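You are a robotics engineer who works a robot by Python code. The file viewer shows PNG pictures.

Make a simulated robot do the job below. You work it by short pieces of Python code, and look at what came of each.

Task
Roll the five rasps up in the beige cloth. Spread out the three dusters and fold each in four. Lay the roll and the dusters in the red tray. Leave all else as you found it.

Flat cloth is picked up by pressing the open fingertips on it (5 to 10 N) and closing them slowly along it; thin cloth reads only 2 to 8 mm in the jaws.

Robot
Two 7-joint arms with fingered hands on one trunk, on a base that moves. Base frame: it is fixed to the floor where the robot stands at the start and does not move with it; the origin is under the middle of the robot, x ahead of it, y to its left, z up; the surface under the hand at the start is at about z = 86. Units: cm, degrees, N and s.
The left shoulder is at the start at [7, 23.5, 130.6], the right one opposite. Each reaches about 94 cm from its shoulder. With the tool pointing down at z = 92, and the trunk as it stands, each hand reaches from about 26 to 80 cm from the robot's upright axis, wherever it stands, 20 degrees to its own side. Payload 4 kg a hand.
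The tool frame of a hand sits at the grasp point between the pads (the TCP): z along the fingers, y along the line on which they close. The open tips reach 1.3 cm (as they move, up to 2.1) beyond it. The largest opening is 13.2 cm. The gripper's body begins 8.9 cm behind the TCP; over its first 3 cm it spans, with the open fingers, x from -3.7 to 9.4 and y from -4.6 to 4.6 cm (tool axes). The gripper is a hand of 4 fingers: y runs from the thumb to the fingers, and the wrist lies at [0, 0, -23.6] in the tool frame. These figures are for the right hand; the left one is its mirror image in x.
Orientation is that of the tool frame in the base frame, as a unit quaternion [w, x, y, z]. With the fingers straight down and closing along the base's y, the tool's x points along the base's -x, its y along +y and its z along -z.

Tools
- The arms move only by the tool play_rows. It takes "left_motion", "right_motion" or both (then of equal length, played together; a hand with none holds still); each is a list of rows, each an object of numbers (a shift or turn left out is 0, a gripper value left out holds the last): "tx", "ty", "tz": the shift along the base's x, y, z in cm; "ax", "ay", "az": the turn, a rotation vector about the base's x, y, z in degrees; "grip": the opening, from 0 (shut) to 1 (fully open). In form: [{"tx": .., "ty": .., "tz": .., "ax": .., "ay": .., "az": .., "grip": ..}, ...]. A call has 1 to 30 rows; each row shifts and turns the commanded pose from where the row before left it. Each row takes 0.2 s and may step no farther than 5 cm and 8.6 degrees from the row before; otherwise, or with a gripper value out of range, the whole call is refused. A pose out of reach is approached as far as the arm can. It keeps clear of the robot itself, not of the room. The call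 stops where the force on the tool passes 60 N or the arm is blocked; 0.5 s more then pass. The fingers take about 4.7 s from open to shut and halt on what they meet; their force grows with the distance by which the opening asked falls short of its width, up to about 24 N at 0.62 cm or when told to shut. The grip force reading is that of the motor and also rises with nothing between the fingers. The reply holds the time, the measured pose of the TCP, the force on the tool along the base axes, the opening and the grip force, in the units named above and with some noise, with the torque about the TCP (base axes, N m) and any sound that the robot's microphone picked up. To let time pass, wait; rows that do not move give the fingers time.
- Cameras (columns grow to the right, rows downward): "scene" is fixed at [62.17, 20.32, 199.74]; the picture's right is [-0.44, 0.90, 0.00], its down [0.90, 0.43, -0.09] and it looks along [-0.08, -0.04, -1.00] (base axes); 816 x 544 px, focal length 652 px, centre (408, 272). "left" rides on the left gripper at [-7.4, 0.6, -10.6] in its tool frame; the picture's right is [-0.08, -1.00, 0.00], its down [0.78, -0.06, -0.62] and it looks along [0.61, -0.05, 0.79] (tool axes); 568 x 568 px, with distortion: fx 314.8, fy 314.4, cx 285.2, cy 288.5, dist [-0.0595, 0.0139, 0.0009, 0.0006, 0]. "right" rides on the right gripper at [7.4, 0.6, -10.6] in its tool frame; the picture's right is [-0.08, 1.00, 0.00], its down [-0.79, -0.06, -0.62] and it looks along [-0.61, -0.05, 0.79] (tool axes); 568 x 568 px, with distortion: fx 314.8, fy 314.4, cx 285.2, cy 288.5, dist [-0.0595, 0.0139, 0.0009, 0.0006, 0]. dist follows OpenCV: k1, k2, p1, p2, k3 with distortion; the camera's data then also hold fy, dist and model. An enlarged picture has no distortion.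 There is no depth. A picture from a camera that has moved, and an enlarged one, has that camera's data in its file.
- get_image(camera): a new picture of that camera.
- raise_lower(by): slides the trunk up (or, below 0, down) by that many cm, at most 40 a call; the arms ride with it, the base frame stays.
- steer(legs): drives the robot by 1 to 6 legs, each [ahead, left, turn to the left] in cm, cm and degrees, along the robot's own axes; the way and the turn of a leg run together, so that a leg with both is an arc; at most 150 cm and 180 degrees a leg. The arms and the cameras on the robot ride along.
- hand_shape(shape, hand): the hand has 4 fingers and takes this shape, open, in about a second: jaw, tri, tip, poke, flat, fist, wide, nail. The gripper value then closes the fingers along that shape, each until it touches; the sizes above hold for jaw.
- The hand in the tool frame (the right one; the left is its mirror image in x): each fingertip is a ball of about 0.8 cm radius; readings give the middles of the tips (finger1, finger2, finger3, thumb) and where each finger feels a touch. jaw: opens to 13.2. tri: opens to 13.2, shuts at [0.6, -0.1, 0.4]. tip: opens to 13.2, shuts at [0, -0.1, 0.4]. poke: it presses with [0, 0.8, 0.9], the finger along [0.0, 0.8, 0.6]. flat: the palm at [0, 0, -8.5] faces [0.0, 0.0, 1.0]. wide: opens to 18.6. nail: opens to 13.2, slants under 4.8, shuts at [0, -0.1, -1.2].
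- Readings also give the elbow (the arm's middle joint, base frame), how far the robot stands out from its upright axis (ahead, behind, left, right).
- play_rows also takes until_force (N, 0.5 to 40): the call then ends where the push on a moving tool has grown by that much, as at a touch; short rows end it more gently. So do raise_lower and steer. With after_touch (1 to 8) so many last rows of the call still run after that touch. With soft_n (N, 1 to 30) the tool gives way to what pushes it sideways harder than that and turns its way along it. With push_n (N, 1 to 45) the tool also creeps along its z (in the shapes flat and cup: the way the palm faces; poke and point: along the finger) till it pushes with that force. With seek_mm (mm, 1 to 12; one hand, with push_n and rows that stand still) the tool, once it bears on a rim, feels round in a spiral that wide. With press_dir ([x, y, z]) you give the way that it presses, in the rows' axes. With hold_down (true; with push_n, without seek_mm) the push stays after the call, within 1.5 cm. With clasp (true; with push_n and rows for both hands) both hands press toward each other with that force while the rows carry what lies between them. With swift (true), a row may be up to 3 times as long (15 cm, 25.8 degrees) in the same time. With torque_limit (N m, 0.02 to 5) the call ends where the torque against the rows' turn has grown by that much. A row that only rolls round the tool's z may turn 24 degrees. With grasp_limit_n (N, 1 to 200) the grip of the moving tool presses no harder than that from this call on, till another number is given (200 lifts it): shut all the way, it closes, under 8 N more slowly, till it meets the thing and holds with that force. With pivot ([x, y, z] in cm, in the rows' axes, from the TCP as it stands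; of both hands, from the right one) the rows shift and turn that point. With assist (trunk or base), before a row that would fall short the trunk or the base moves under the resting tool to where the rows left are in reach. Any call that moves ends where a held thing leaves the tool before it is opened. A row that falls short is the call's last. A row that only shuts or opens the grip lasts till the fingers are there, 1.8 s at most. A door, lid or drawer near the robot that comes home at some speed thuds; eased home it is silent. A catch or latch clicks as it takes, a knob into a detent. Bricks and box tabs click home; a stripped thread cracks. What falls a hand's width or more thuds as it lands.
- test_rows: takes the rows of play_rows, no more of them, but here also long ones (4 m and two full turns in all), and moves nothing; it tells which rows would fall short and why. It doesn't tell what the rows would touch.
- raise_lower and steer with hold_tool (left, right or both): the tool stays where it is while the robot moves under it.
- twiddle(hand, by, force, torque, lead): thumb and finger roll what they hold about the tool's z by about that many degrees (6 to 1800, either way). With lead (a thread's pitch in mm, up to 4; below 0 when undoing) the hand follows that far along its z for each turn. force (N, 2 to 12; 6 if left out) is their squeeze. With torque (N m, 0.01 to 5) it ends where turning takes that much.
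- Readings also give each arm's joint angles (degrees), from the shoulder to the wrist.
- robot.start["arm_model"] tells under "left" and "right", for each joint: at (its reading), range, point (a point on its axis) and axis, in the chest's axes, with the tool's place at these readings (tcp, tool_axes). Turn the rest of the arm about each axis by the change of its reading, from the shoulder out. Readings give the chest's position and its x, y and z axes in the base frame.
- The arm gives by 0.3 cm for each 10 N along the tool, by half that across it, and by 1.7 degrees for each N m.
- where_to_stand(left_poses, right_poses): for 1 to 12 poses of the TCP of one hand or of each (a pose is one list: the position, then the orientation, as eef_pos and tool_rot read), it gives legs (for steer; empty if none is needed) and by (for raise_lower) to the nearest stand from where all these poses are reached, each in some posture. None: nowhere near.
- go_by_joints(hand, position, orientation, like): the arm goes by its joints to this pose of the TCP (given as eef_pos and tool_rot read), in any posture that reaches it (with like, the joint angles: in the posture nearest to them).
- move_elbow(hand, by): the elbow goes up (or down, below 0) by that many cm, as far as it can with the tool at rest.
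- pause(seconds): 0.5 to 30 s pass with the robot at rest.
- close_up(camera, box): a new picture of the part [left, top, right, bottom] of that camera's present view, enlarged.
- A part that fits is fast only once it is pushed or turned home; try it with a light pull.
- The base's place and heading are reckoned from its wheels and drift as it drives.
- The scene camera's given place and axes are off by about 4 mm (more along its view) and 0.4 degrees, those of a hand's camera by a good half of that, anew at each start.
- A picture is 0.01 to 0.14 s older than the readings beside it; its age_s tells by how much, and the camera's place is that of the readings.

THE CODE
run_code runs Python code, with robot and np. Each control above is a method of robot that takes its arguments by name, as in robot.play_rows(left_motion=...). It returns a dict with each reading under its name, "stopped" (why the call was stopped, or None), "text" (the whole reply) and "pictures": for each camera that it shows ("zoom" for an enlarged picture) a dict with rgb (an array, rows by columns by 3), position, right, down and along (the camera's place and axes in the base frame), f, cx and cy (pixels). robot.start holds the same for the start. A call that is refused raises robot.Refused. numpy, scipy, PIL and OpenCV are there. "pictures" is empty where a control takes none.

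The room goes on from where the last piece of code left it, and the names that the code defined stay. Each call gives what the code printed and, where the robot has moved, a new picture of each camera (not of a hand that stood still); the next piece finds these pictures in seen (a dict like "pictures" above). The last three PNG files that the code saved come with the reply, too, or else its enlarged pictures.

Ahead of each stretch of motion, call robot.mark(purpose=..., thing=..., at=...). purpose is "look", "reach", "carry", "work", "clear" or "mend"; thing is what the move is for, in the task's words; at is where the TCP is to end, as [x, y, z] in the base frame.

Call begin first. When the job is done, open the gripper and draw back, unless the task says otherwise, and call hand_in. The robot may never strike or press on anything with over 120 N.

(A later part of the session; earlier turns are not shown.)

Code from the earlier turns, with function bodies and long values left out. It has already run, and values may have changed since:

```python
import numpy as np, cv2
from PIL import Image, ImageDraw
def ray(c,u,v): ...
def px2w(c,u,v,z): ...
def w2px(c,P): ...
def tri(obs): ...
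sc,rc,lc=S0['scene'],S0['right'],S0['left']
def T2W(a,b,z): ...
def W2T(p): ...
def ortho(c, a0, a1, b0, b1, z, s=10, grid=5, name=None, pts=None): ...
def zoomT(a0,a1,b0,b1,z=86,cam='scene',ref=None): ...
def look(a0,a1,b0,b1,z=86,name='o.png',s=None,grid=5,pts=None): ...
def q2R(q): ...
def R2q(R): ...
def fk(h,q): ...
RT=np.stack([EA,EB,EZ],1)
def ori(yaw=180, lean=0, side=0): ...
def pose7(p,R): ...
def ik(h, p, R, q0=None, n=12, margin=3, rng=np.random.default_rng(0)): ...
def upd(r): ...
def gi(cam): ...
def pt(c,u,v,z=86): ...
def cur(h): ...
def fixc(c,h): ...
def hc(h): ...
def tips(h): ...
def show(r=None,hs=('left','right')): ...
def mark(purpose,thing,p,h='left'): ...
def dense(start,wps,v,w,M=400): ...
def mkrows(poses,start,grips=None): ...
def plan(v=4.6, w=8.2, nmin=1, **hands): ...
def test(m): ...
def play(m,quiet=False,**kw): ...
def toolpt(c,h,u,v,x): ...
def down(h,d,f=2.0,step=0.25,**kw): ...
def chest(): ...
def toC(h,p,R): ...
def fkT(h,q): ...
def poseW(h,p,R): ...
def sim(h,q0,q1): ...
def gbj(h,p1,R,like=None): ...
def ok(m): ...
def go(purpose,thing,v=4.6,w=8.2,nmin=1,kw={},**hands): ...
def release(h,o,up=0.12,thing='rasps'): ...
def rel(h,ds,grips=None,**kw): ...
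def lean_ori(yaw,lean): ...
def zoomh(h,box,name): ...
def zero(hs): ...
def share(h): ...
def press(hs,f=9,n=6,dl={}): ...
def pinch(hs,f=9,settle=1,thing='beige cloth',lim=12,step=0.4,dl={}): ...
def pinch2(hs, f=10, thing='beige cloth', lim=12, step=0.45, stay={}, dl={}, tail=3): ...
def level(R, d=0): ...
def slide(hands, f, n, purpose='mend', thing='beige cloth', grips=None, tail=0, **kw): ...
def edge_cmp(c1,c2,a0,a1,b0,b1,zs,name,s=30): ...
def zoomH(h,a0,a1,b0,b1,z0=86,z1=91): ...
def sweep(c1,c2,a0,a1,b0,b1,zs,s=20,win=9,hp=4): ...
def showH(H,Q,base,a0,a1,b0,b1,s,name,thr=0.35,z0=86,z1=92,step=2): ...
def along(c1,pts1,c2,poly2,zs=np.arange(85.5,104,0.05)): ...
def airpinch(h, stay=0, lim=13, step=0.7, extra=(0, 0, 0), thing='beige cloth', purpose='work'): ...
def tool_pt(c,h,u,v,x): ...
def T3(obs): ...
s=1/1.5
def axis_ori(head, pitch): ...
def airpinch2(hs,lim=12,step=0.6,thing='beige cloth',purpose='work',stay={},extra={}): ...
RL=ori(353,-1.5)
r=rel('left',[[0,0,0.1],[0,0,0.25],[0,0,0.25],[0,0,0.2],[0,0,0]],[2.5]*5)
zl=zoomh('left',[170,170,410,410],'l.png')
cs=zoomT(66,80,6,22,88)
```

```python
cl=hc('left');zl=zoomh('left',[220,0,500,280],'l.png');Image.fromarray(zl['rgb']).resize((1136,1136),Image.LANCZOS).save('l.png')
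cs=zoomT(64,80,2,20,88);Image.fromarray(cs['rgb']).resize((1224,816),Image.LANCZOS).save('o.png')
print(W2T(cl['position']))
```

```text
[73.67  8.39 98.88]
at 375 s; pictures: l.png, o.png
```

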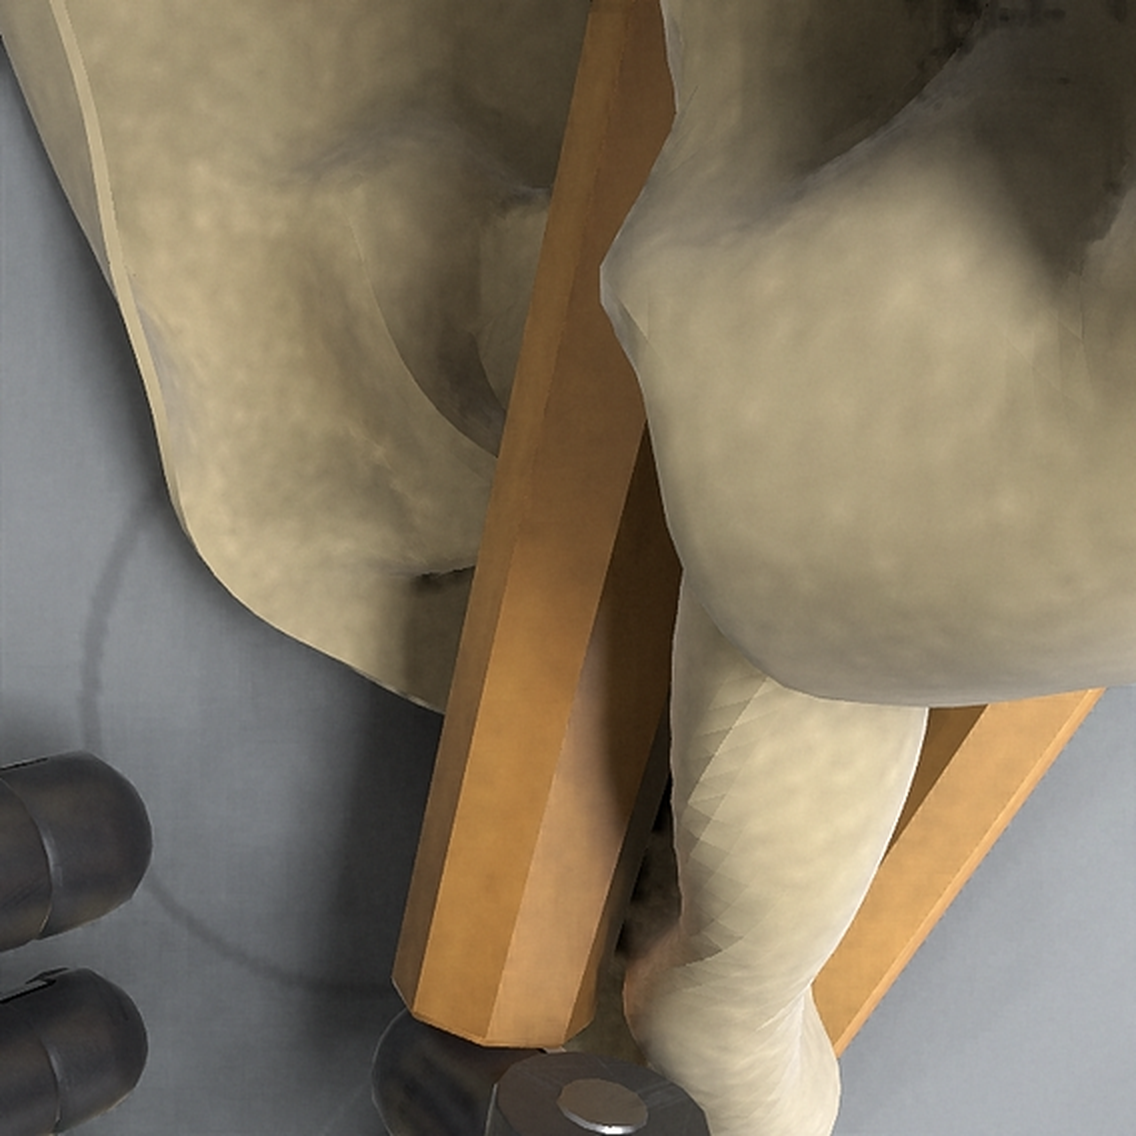

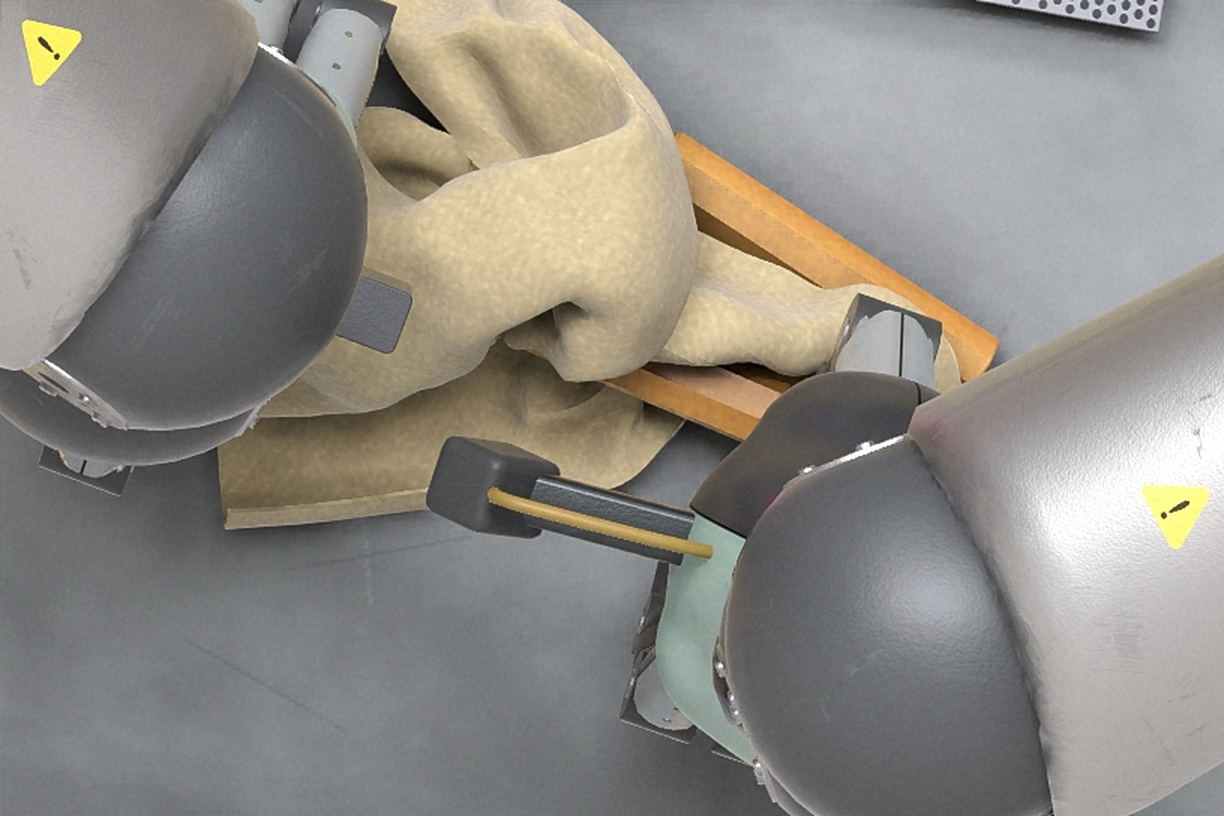

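```python
def rayT(c,u,v):
    o,d=ray(c,u,v);return W2T(o),RT.T@d
def plane(c,p,q):
    o,d1=rayT(c,*p);_,d2=rayT(c,*q);n=np.cross(d1,d2);return o,n/np.linalg.norm(n)
L=[((392,975),(590,0)),((412,1010),(560,300)),((487,1040),(648,420)),((563,1045),(640,740))]
N=[plane(zl,np.array(p)/2,np.array(q)/2)[1] for p,q in L];o=rayT(zl,0,0)[0]
u=np.linalg.svd(np.array(N))[2][-1];u*=np.sign(u[1]);print('dir',u,np.degrees(np.arctan2(u[0],u[1])),np.degrees(np.arcsin(u[2])))
def cyl(c,pl,pr,u,w):
    o,d1=rayT(c,*pl);_,d2=rayT(c,*pr);f=lambda d:(d-u*(d@u))/np.linalg.norm(d-u*(d@u))
    e1,e2=f(d1),f(d2);ang=np.arccos(e1@e2);m=(e1+e2)/np.linalg.norm(e1+e2);p=o+m*(w/2/np.sin(ang/2))
    return p
for w in (1.9,2.0):
    p=cyl(zl,(392/2,975/2),(597/2,1000/2),u,w);print(w,[np.round(p+u*(b-p[1])/u[1],2) for b in (8,11,13,15)])
print('scene far edge',[np.round(W2T(px2w(cs,x*s,y*s,88)),2) for x,y in [(603,382),(742,441)]])
print('butt top',[np.round(W2T(px2w(zl,487/2,1043/2,z)),2) for z in (88.5,89,89.5)])
print(tips('left'))
```

```text
dir [0.21 0.94 0.27] 12.65058936893333 15.637272118354774
1.9 [array([70.15,  8.  , 87.27]), array([70.83, 11.  , 88.13]), array([71.28, 13.  , 88.7 ]), array([71.72, 15.  , 89.28])]
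2.0 [array([69.97,  8.  , 86.66]), array([70.65, 11.  , 87.52]), array([71.09, 13.  , 88.1 ]), array([71.54, 15.  , 88.67])]
scene far edge [array([71.44, 10.51, 88.  ]), array([72.14, 14.23, 88.  ])]
butt top [array([71.41, 14.96, 88.5 ]), array([71.52, 14.64, 89.  ]), array([71.63, 14.32, 89.5 ])]
[[75.46 13.28 87.86]
 [75.73 15.48 87.67]
 [75.93 17.78 87.65]
 [71.56 16.1  87.92]]
at 375 s; pictures: none, as the robot has not moved
```

```python
ringL=np.array([W2T(px2w(zl,x/2,y/2,86)) for x,y in [(140,520),(103,620),(90,720),(165,895),(250,960),(330,988),(385,992)]])
ringS=np.array([W2T(px2w(sc_,x,y,86)) for sc_,x,y in []]) if 0 else None
print(ringL[:,:2])
# ring in the start picture / clear scene picture
A_=ortho(sc,66,78,7,19,86,s=40,grid=1,name='r.png')
def fitc(P):
    M=np.c_[2*P[:,0],2*P[:,1],np.ones(len(P))];x=np.linalg.lstsq(M,(P[:,:2]**2).sum(1),rcond=None)[0];return x[:2],np.sqrt(x[2]+x[0]**2+x[1]**2)
print(fitc(ringL))
from scipy.optimize import least_squares
res=least_squares(lambda c:np.linalg.norm(ringL[:,:2]-c,axis=1)-3.26,[72,13]);print(res.x,res.fun)
# far top edge line (between first and second facet) in both
for z in [87.5,88,88.5,89,89.5]:
    l=np.array([W2T(px2w(zl,x/2,y/2,z)) for x,y in [(487,1040),(648,420)]]);sline=np.array([W2T(px2w(cs,x*s,y*s,z)) for x,y in [(643,369),(762,417)]])
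    l2=np.array([W2T(px2w(zl,x/2,y/2,z)) for x,y in [(412,1010),(560,300)]]);s2=np.array([W2T(px2w(cs,x*s,y*s,z)) for x,y in [(603,382),(742,441)]])
    f=lambda l,b:np.interp(b,l[::-1,1] if l[0,1]>l[1,1] else l[:,1],l[::-1,0] if l[0,1]>l[1,1] else l[:,0])
    print(z,round(f(l,13),2),round(f(sline,13.35),2),'|',round(f(l2,13),2),round(f(s2,13.35),2))
```

```text
[[74.61 10.45]
 [75.07 11.32]
 [75.33 12.29]
 [74.74 14.3 ]
 [73.8  15.19]
 [72.85 15.63]
 [72.17 15.73]]
(array([72.05, 12.47]), np.float64(3.2537404368666873))
[72.05 12.47] [-0.   -0.02  0.03 -0.   -0.02  0.    0.  ]
87.5 70.8 71.25 | 71.73 72.0
88 70.96 71.23 | 71.84 71.97
88.5 71.12 71.21 | 71.96 71.95
89 71.27 71.19 | 72.07 71.93
89.5 71.43 71.17 | 72.19 71.9
at 375 s; pictures: r.png
```

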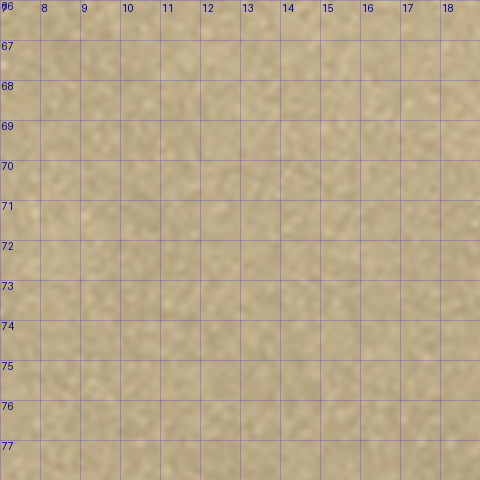

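```python
RL=ori(349,1.0)
r=go('mend','rasp',v=1.0,w=4,kw=dict(until_force=4),left=[((72.6,15.8,88.3),RL),((71.55,15.6,88.3),RL),((71.25,14.5,88.3),RL),((71.05,13.45,88.28),RL)])
print(tips('left'))
zl=zoomh('left',[130,60,470,400],'l.png');Image.fromarray(zl['rgb']).resize((1136,1136),Image.LANCZOS).save('l.png')
```

```text
t 377.9 stopped None chest [ 12.98  10.91 130.61]
  left T [70.98 13.47 88.22] y [ 0.98 -0.19  0.01] z [ 0.01 -0.   -1.  ] F [-0.19  0.05  0.  ] open 2.3 gf 0.1 q [  90.    8. -112.   73.  -69.    5.  145.]
  >> right_still pressing with: 14 | left joints allow a turn about the tool's z of: [340.0, -30.0]
[[72.53 10.87 87.83]
 [72.96 13.05 87.66]
 [73.33 15.33 87.66]
 [68.84 13.96 87.74]]
at 378 s; pictures: scene, left, l.png
```

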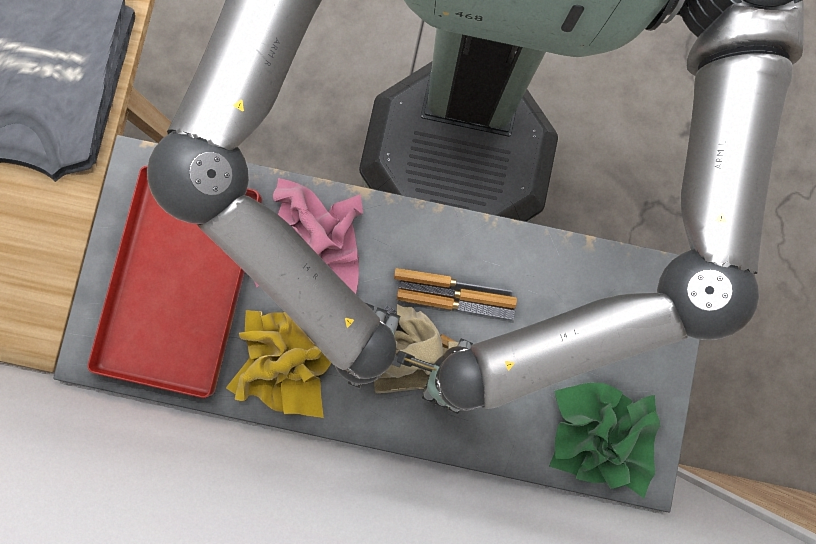

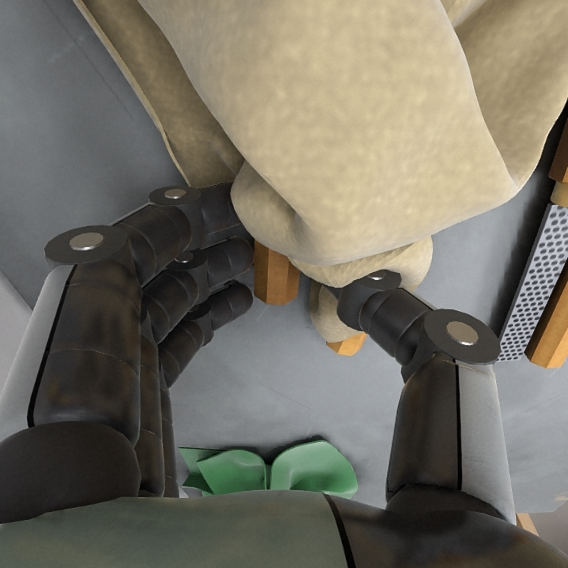

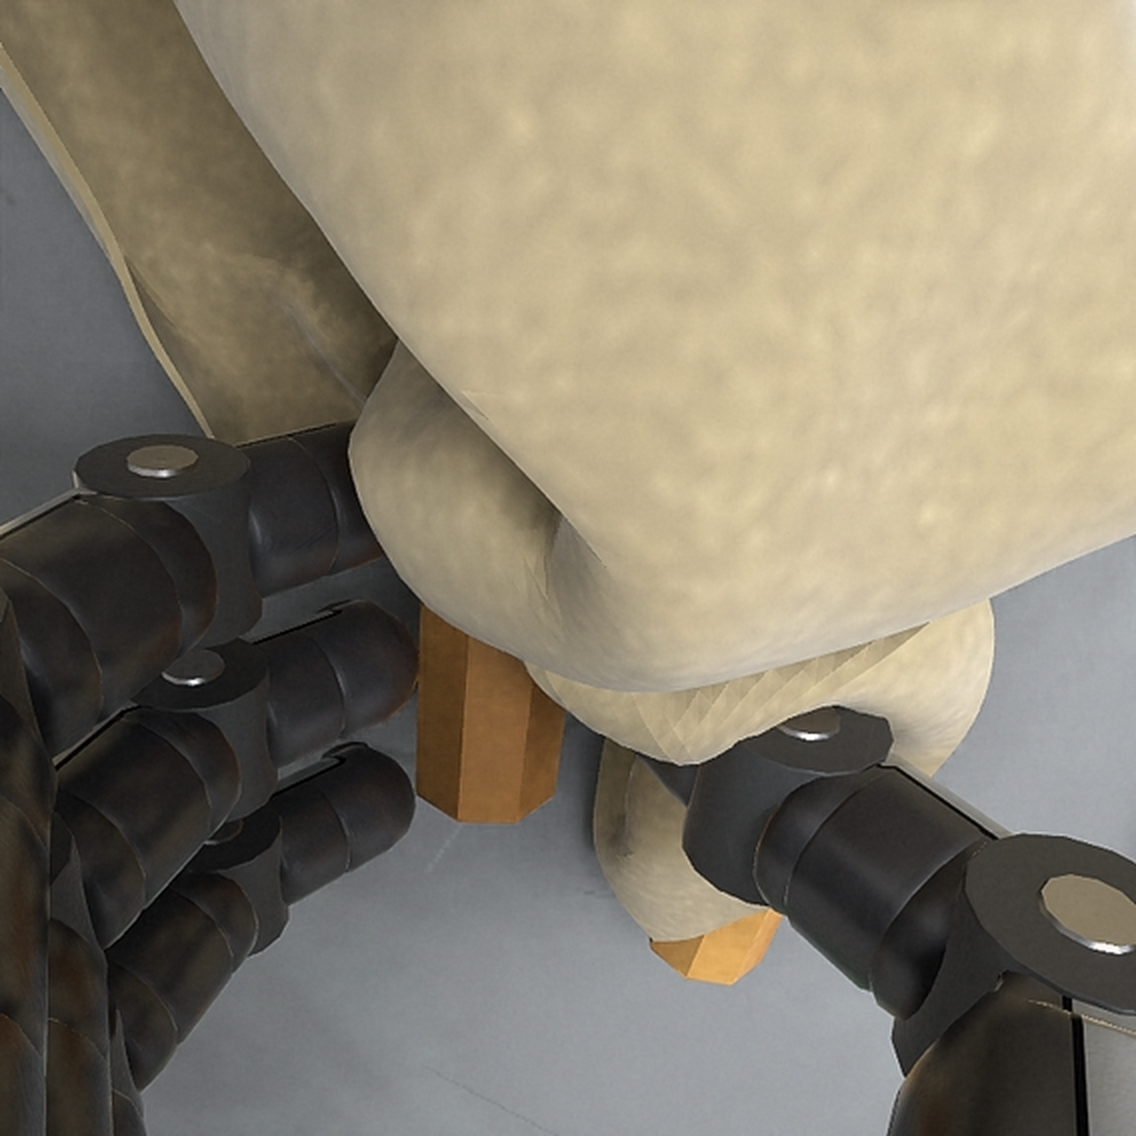

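```python
r=rel('left',[[0.2,-0.04,-0.05],[0,0,0],[0,0,0],[0,0,0],[0,0,0]],[None,0,0,0,0],grasp_limit_n=18);print(r['left_fingertips'])
zl=zoomh('left',[130,60,470,400],'l.png');Image.fromarray(zl['rgb']).resize((1136,1136),Image.LANCZOS).save('l.png')
```

```text
t 384.0 stopped None chest [ 12.93  10.93 130.62]
  left T [71.28 13.46 88.35] y [ 0.98 -0.19  0.02] z [ 0.02  0.   -1.  ] F [-0.05  0.63  5.6 ] open 1.1 gf 5.0 q [  90.    8. -112.   72.  -69.    5.  144.]
  >> left_mean force: [0.13, 0.45, 4.55] | left_touch: [[-2.4, 1.25, 1.01], [-0.07, 0.86, 1.01], [1.96, 0.75, 1.23], -] | right_mean force: [-1.83, -1.54, 14.57] | right_still pressing with: 14 | left joints allow a turn about the tool's z of: [340.0, -30.0]
[[-2.27, 1.73, 0.62], [0.0, 1.33, 0.56], [2.36, 0.99, 0.59], [-0.02, -1.35, 0.31]]
at 384 s; pictures: scene, left, l.png
```

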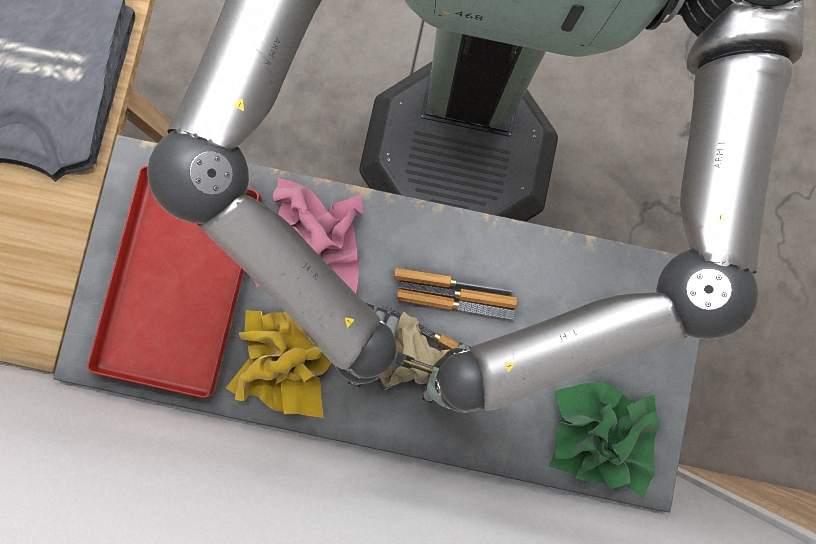

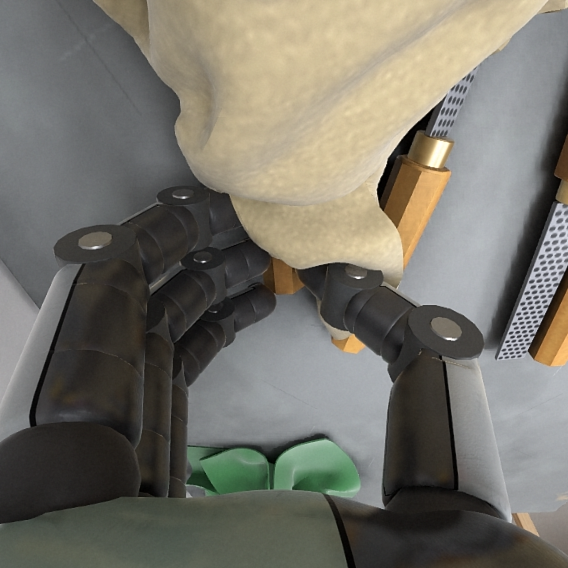

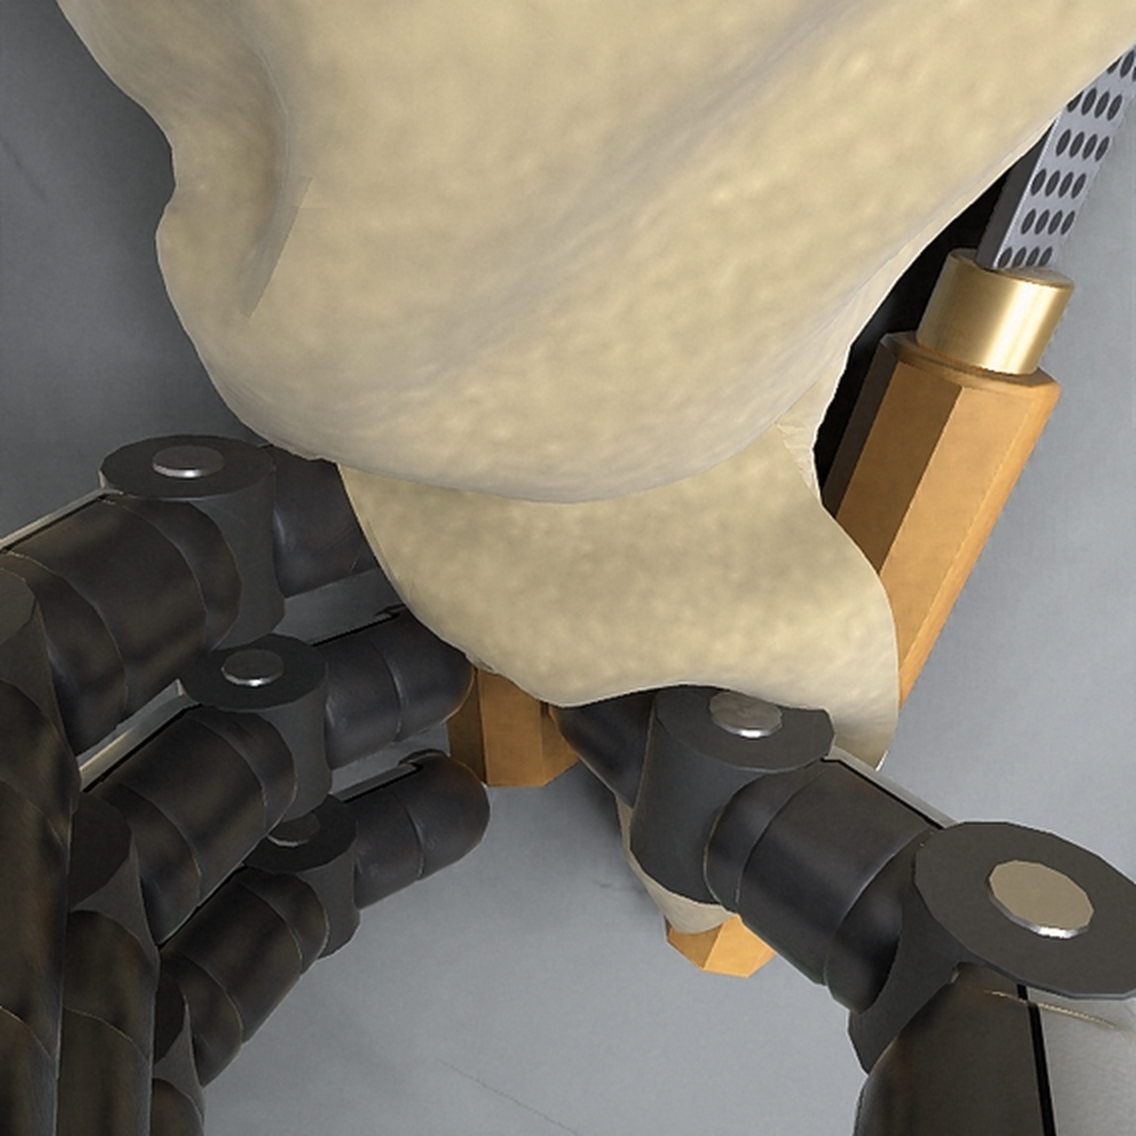

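```python
mark('mend','rasp',cur('left')[0]+[0.8,4,-0.4],'left')
ux=RT@np.array([0.19,0.98,0])
rows=[{'grip':1.5/13.2}]+[{'tz':0}]*3+[dict(tx=float(ux[0]*0.4),ty=float(ux[1]*0.4))]*6+[{'tz':0}]
r=upd(robot.play_rows(left_motion=rows,push_n=12,hold_down=True));show();print(r['left_fingertips'])
zl=zoomh('left',[100,0,500,400],'l.png');Image.fromarray(zl['rgb']).resize((1136,1136),Image.LANCZOS).save('l.png')
```

```text
t 387.1 stopped None chest [ 12.98  10.91 130.61]
  left T [71.67 15.8  88.26] y [ 0.98 -0.19  0.01] z [ 0.01 -0.   -1.  ] F [-0.43 -0.51  0.8 ] open 1.46 gf 0.0 q [  90.   11. -112.   74.  -69.    5.  142.]
  right T [69.23 -0.76 87.65] y [-0.99  0.14  0.03] z [-0.03 -0.   -1.  ] F [-1.93 -1.18 14.7 ] open 6.43 gf 0.0 q [  97.   14. -124.   82.  -60.   13.  -13.]
  >> left_still pressing with: 12 | left_touch: [[-2.32, 0.87, 0.78], -, -, [-0.03, -0.87, 0.82]] | right_still pressing with: 14 | left joints allow a turn about the tool's z of: [330.0, -40.0]
[[-2.28, 1.49, 0.42], [0.03, 1.64, 0.47], [2.25, 1.48, 0.51], [-0.05, -1.61, 0.27]]
at 387 s; pictures: scene, left, l.png
```

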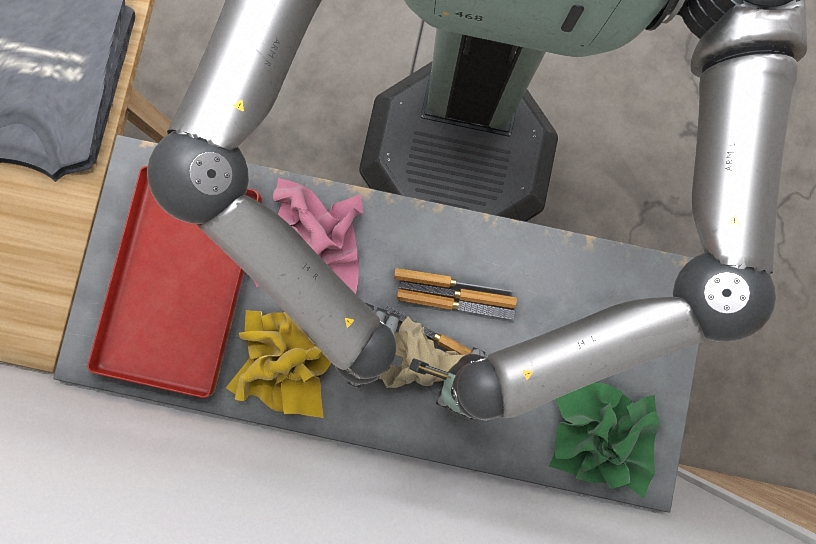

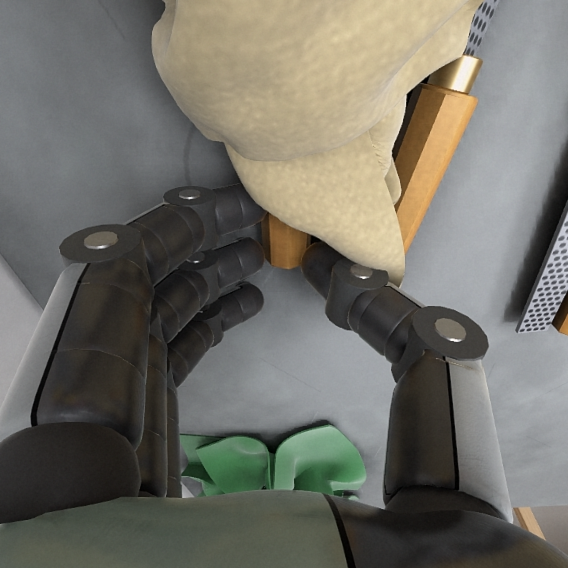

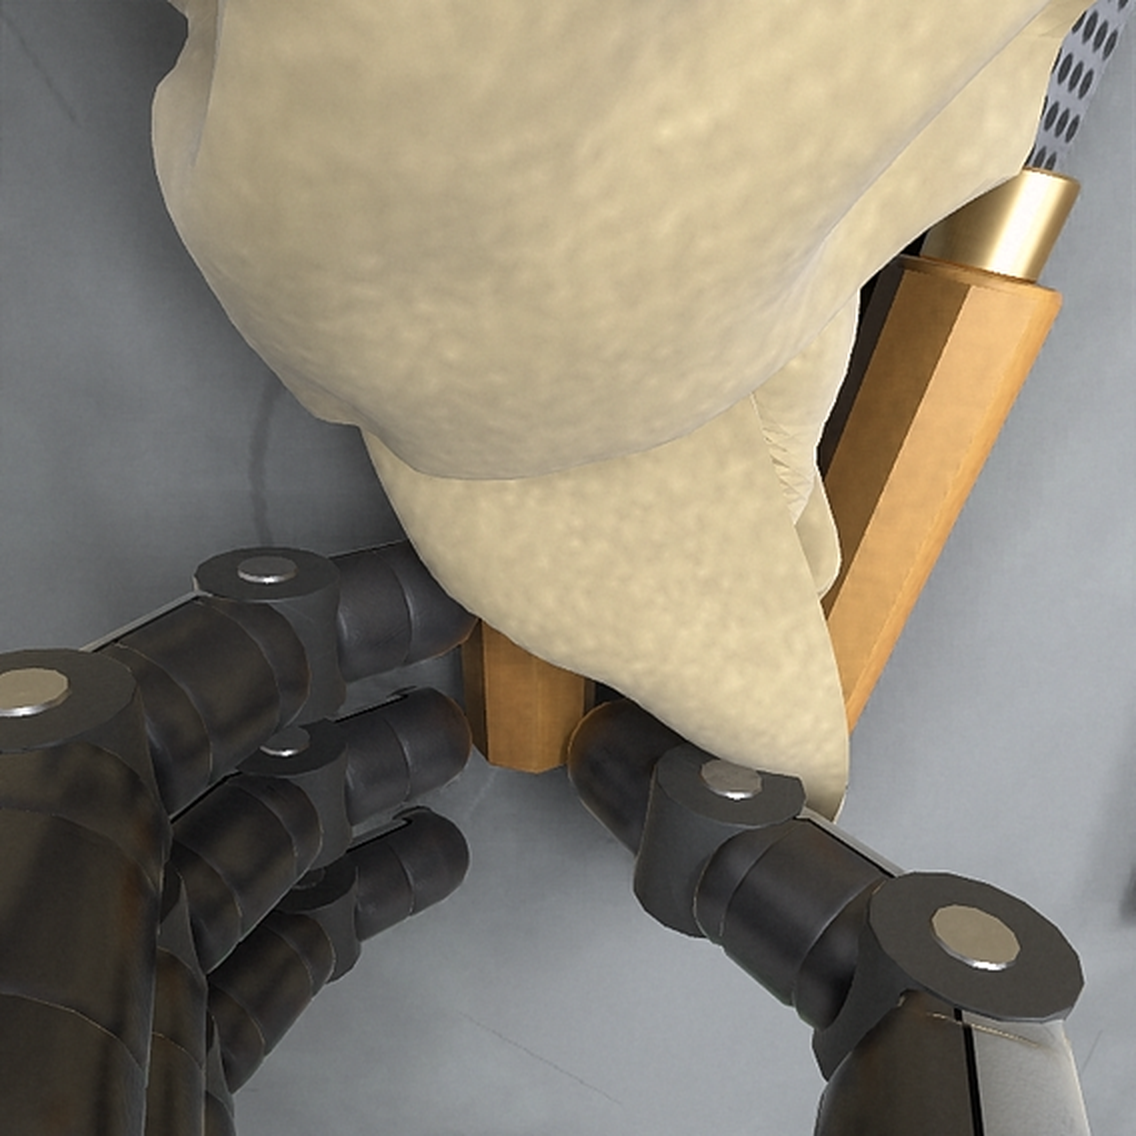

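```python
r=rel('left',[[0,0,-0.1],[0,0,-0.3],[-0.05,-0.3,-0.3],[-0.1,-0.5,-0.1],[-0.05,-0.3,0]],[2.15]*5,until_force=4);print(tips('left'))
zl=zoomh('left',[130,60,470,400],'l.png');Image.fromarray(zl['rgb']).resize((1136,1136),Image.LANCZOS).save('l.png')
```

```text
t 388.6 stopped None chest [ 12.98  10.92 130.62]
  left T [71.46 14.74 87.39] y [ 0.98 -0.19  0.01] z [ 0.01  0.   -1.  ] F [0.41 0.   1.2 ] open 2.11 gf 0.1 q [  89.    9. -112.   72.  -68.    5.  143.]
  >> left_touch: [[-2.42, 1.16, 0.36], -, -, -] | right_still pressing with: 14 | left joints allow a turn about the tool's z of: [330.0, -40.0]
[[72.93 12.07 86.84]
 [73.25 14.38 86.92]
 [73.7  16.7  86.93]
 [69.49 15.17 87.07]]
at 389 s; pictures: scene, left, l.png
```

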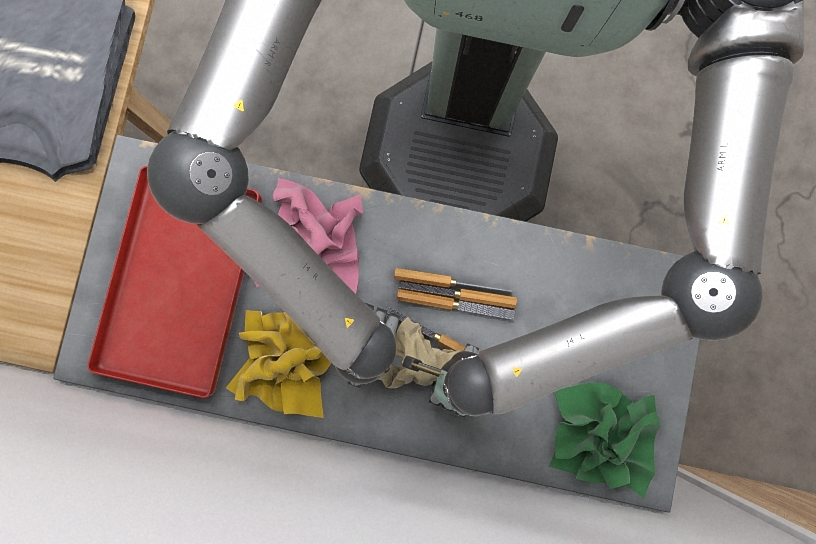

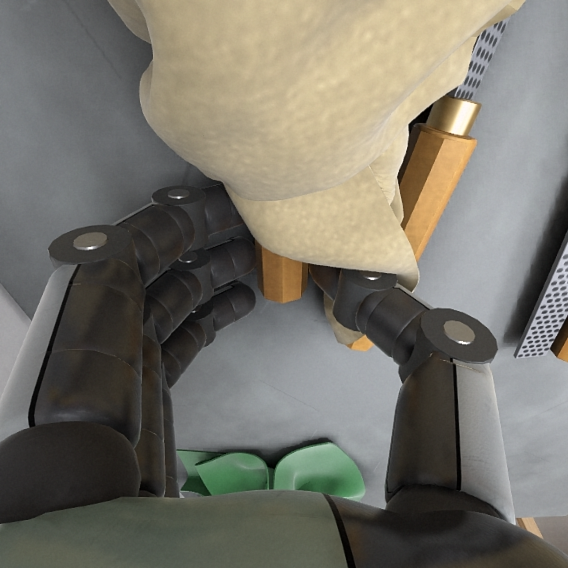

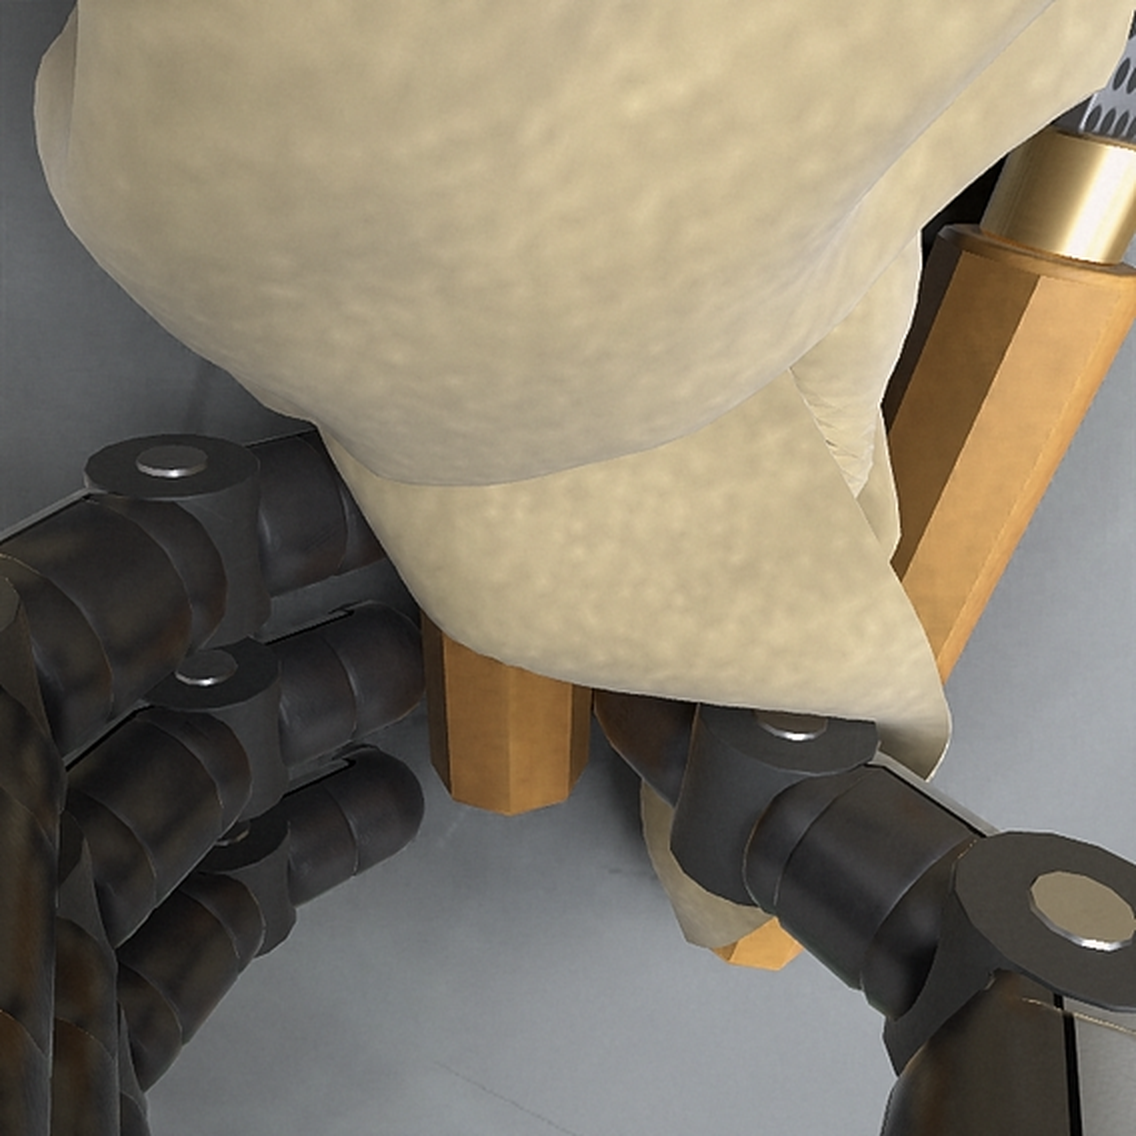

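```python
r=rel('left',[[0,0,0.15],[0,0,0],[0,0,0],[0,0,0]],[None,1.55,1.55,1.55],grasp_limit_n=20);print(r['left_fingertips'])
zl=zoomh('left',[130,60,470,400],'l.png');Image.fromarray(zl['rgb']).resize((1136,1136),Image.LANCZOS).save('l.png')
```

```text
t 390.2 stopped stopped in row 4 (left hand): the held thing left the tool; the commanded pose is now the measured one chest [ 12.99  10.92 130.61]
  left T [71.44 14.72 87.54] y [ 0.98 -0.19  0.01] z [ 0.01  0.   -1.  ] F [-0.24  0.26 -0.4 ] open 1.39 gf 0.1 q [  89.   10. -112.   72.  -69.    5.  143.]
  >> left_mean force: [-0.12, 0.0, -0.31] | right_mean force: [-1.7, -1.64, 14.49] | right_still pressing with: 14 | left joints allow a turn about the tool's z of: [330.0, -40.0] | stopped in row 4 (left hand): the held thing left the tool; the commanded pose is now the measured one
[[-2.26, 1.73, 0.62], [0.02, 1.46, 0.49], [2.32, 1.49, 0.49], [-0.02, -1.47, 0.26]]
at 390 s; pictures: scene, left, l.png
```

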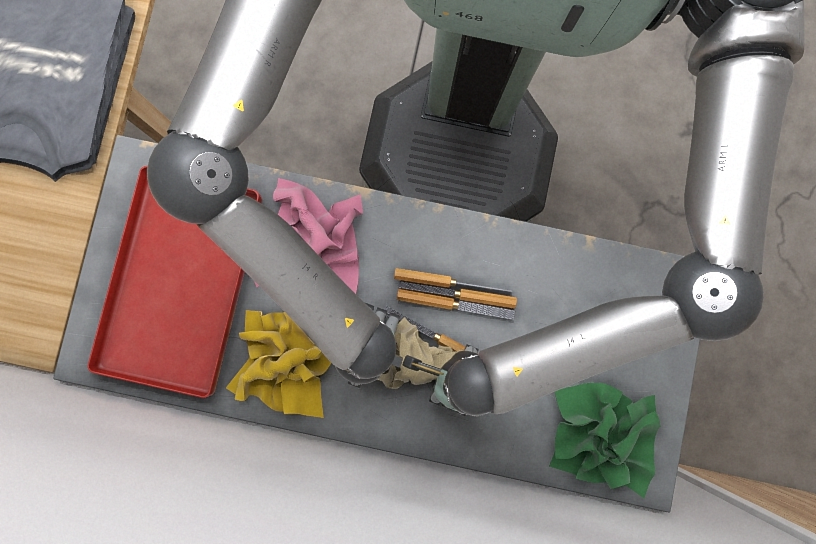

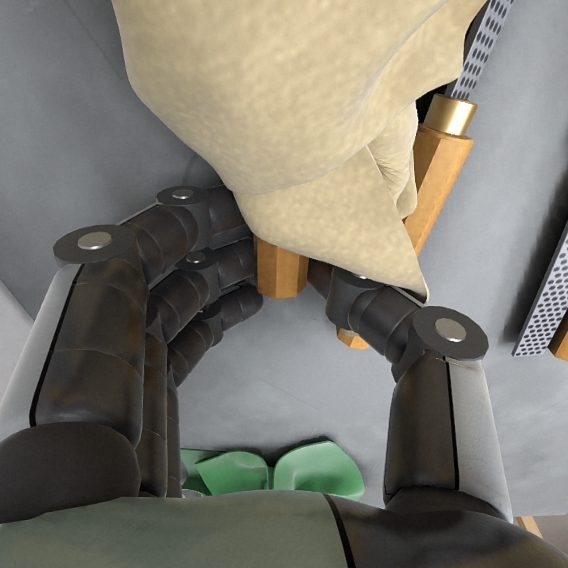

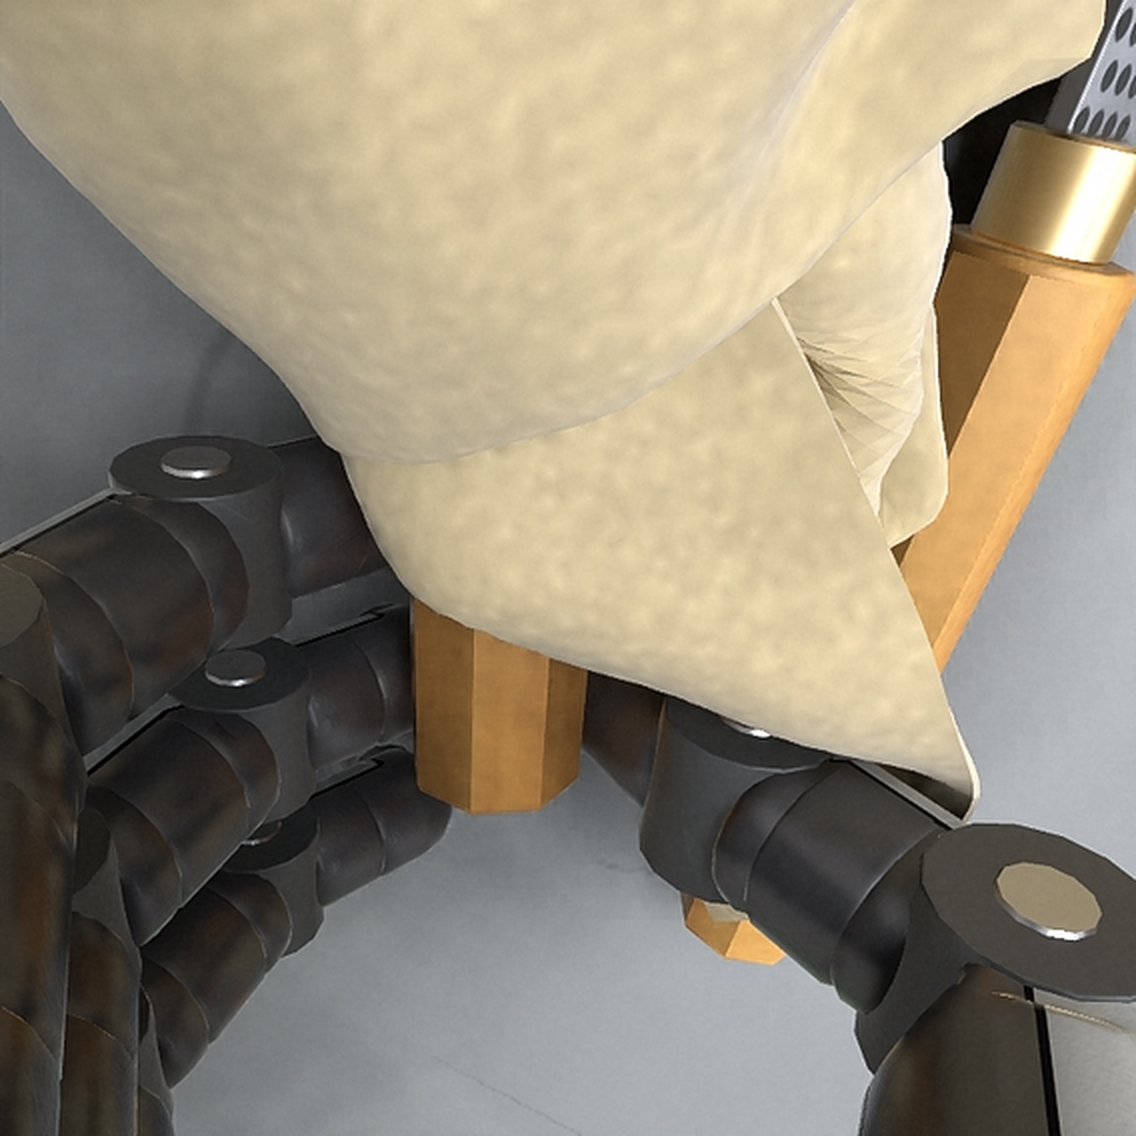

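```python
r=rel('left',[[0,0,0.05],[0,0,0],[0,0,0]],[2.0,2.0,2.0]);print(r['left_fingertips'])
zl=zoomh('left',[200,190,380,370],'l.png');Image.fromarray(zl['rgb']).resize((1136,1136),Image.LANCZOS).save('l.png')
```

```text
t 394.3 stopped None chest [ 12.98  10.92 130.61]
  left T [71.44 14.72 87.56] y [ 0.98 -0.19  0.01] z [ 0.01  0.   -1.  ] F [-0.15  0.24  0.  ] open 1.85 gf 0.2 q [  89.   10. -112.   72.  -69.    5.  143.]
  >> left_mean force: [-0.34, 0.04, -0.02] | right_mean force: [-1.84, -1.56, 14.31] | right_still pressing with: 14 | left joints allow a turn about the tool's z of: [330.0, -40.0]
[[-2.4, 1.81, 0.55], [0.03, 1.77, 0.63], [2.39, 1.82, 0.53], [-0.02, -1.91, 0.35]]
at 395 s; pictures: scene, left, l.png
```

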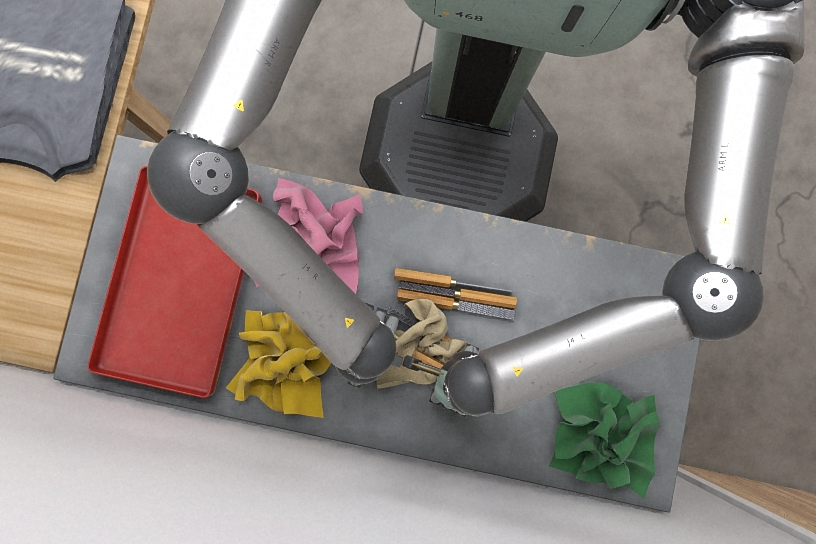

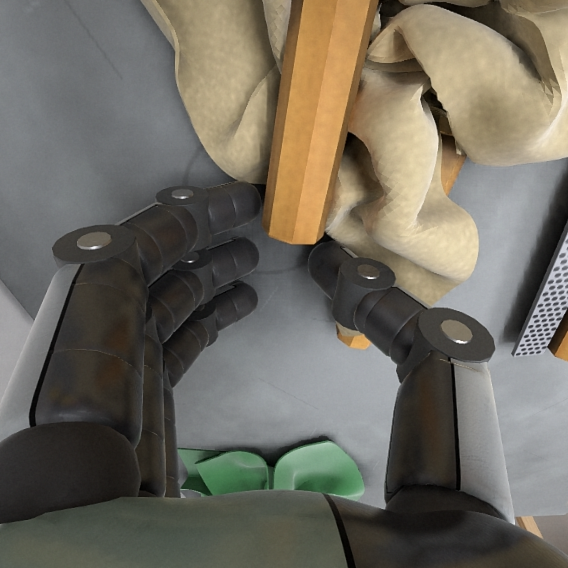

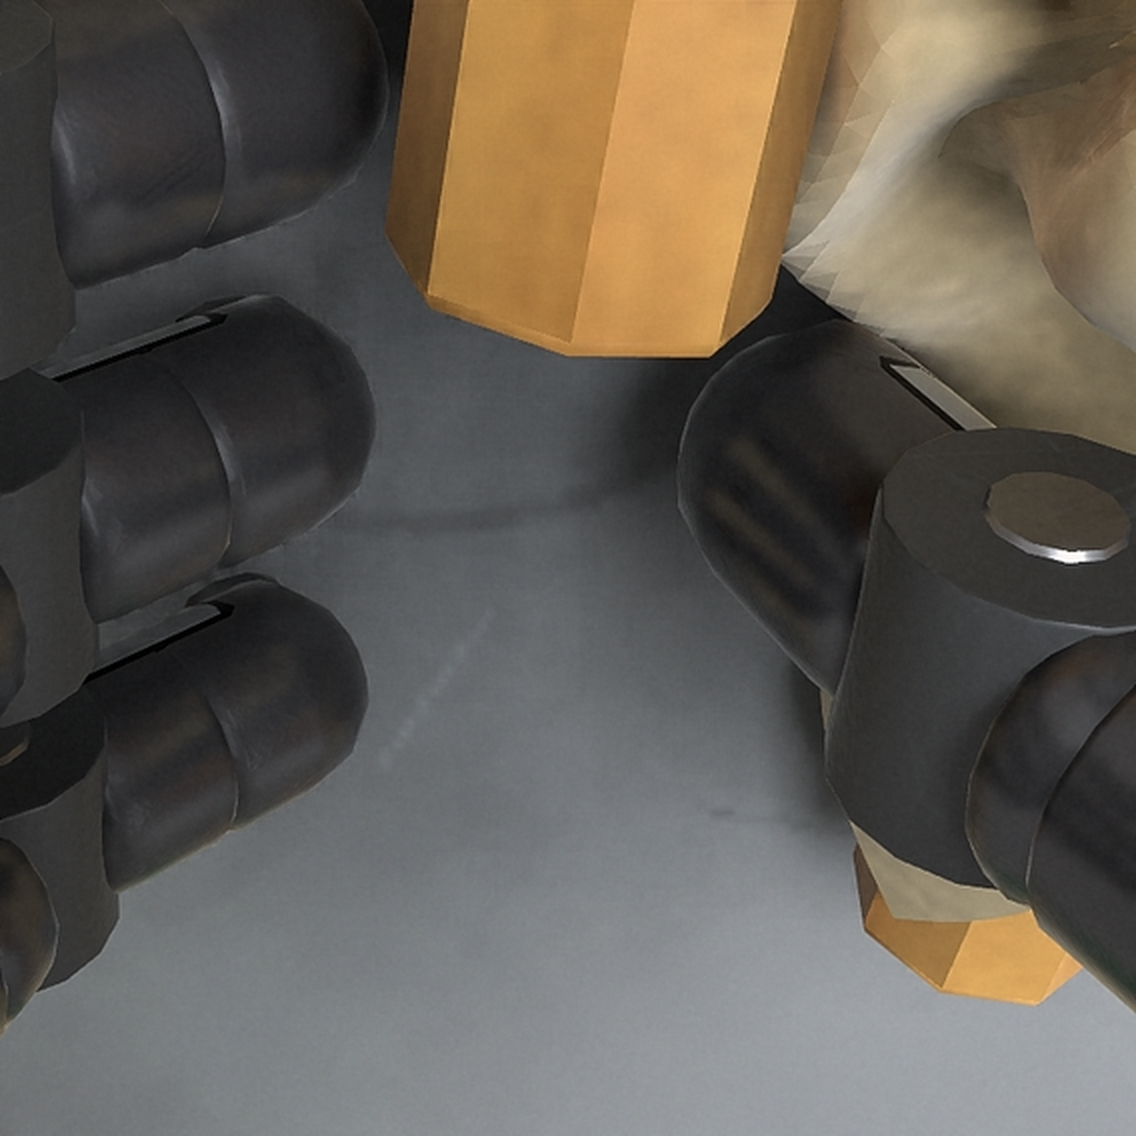

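```python
show()
```

```text
t 394.3 stopped None chest [ 12.98  10.92 130.61]
  left T [71.44 14.72 87.56] y [ 0.98 -0.19  0.01] z [ 0.01  0.   -1.  ] F [-0.15  0.24  0.  ] open 1.85 gf 0.2 q [  89.   10. -112.   72.  -69.    5.  143.]
  right T [69.23 -0.76 87.65] y [-0.99  0.14  0.03] z [-0.03 -0.   -1.  ] F [-1.91 -1.08 14.4 ] open 6.43 gf 0.1 q [  97.   14. -124.   82.  -60.   13.  -13.]
  >> left_mean force: [-0.34, 0.04, -0.02] | right_mean force: [-1.84, -1.56, 14.31] | right_still pressing with: 14 | left joints allow a turn about the tool's z of: [330.0, -40.0]
at 395 s; pictures: none, as the robot has not moved
```

```python
from PIL import Image
s_=robot.get_image(camera='scene')['pictures']['scene']
Image.fromarray(s_['rgb']).save('s.png')
look(50,86,-12,30,87,'o.png')
l_=hc('left');r_=hc('right')
Image.fromarray(np.hstack([l_['rgb'],r_['rgb']])).resize((1600,800),Image.LANCZOS).save('h.png')
```

```text
at 395 s; pictures: s.png, o.png, h.png
```

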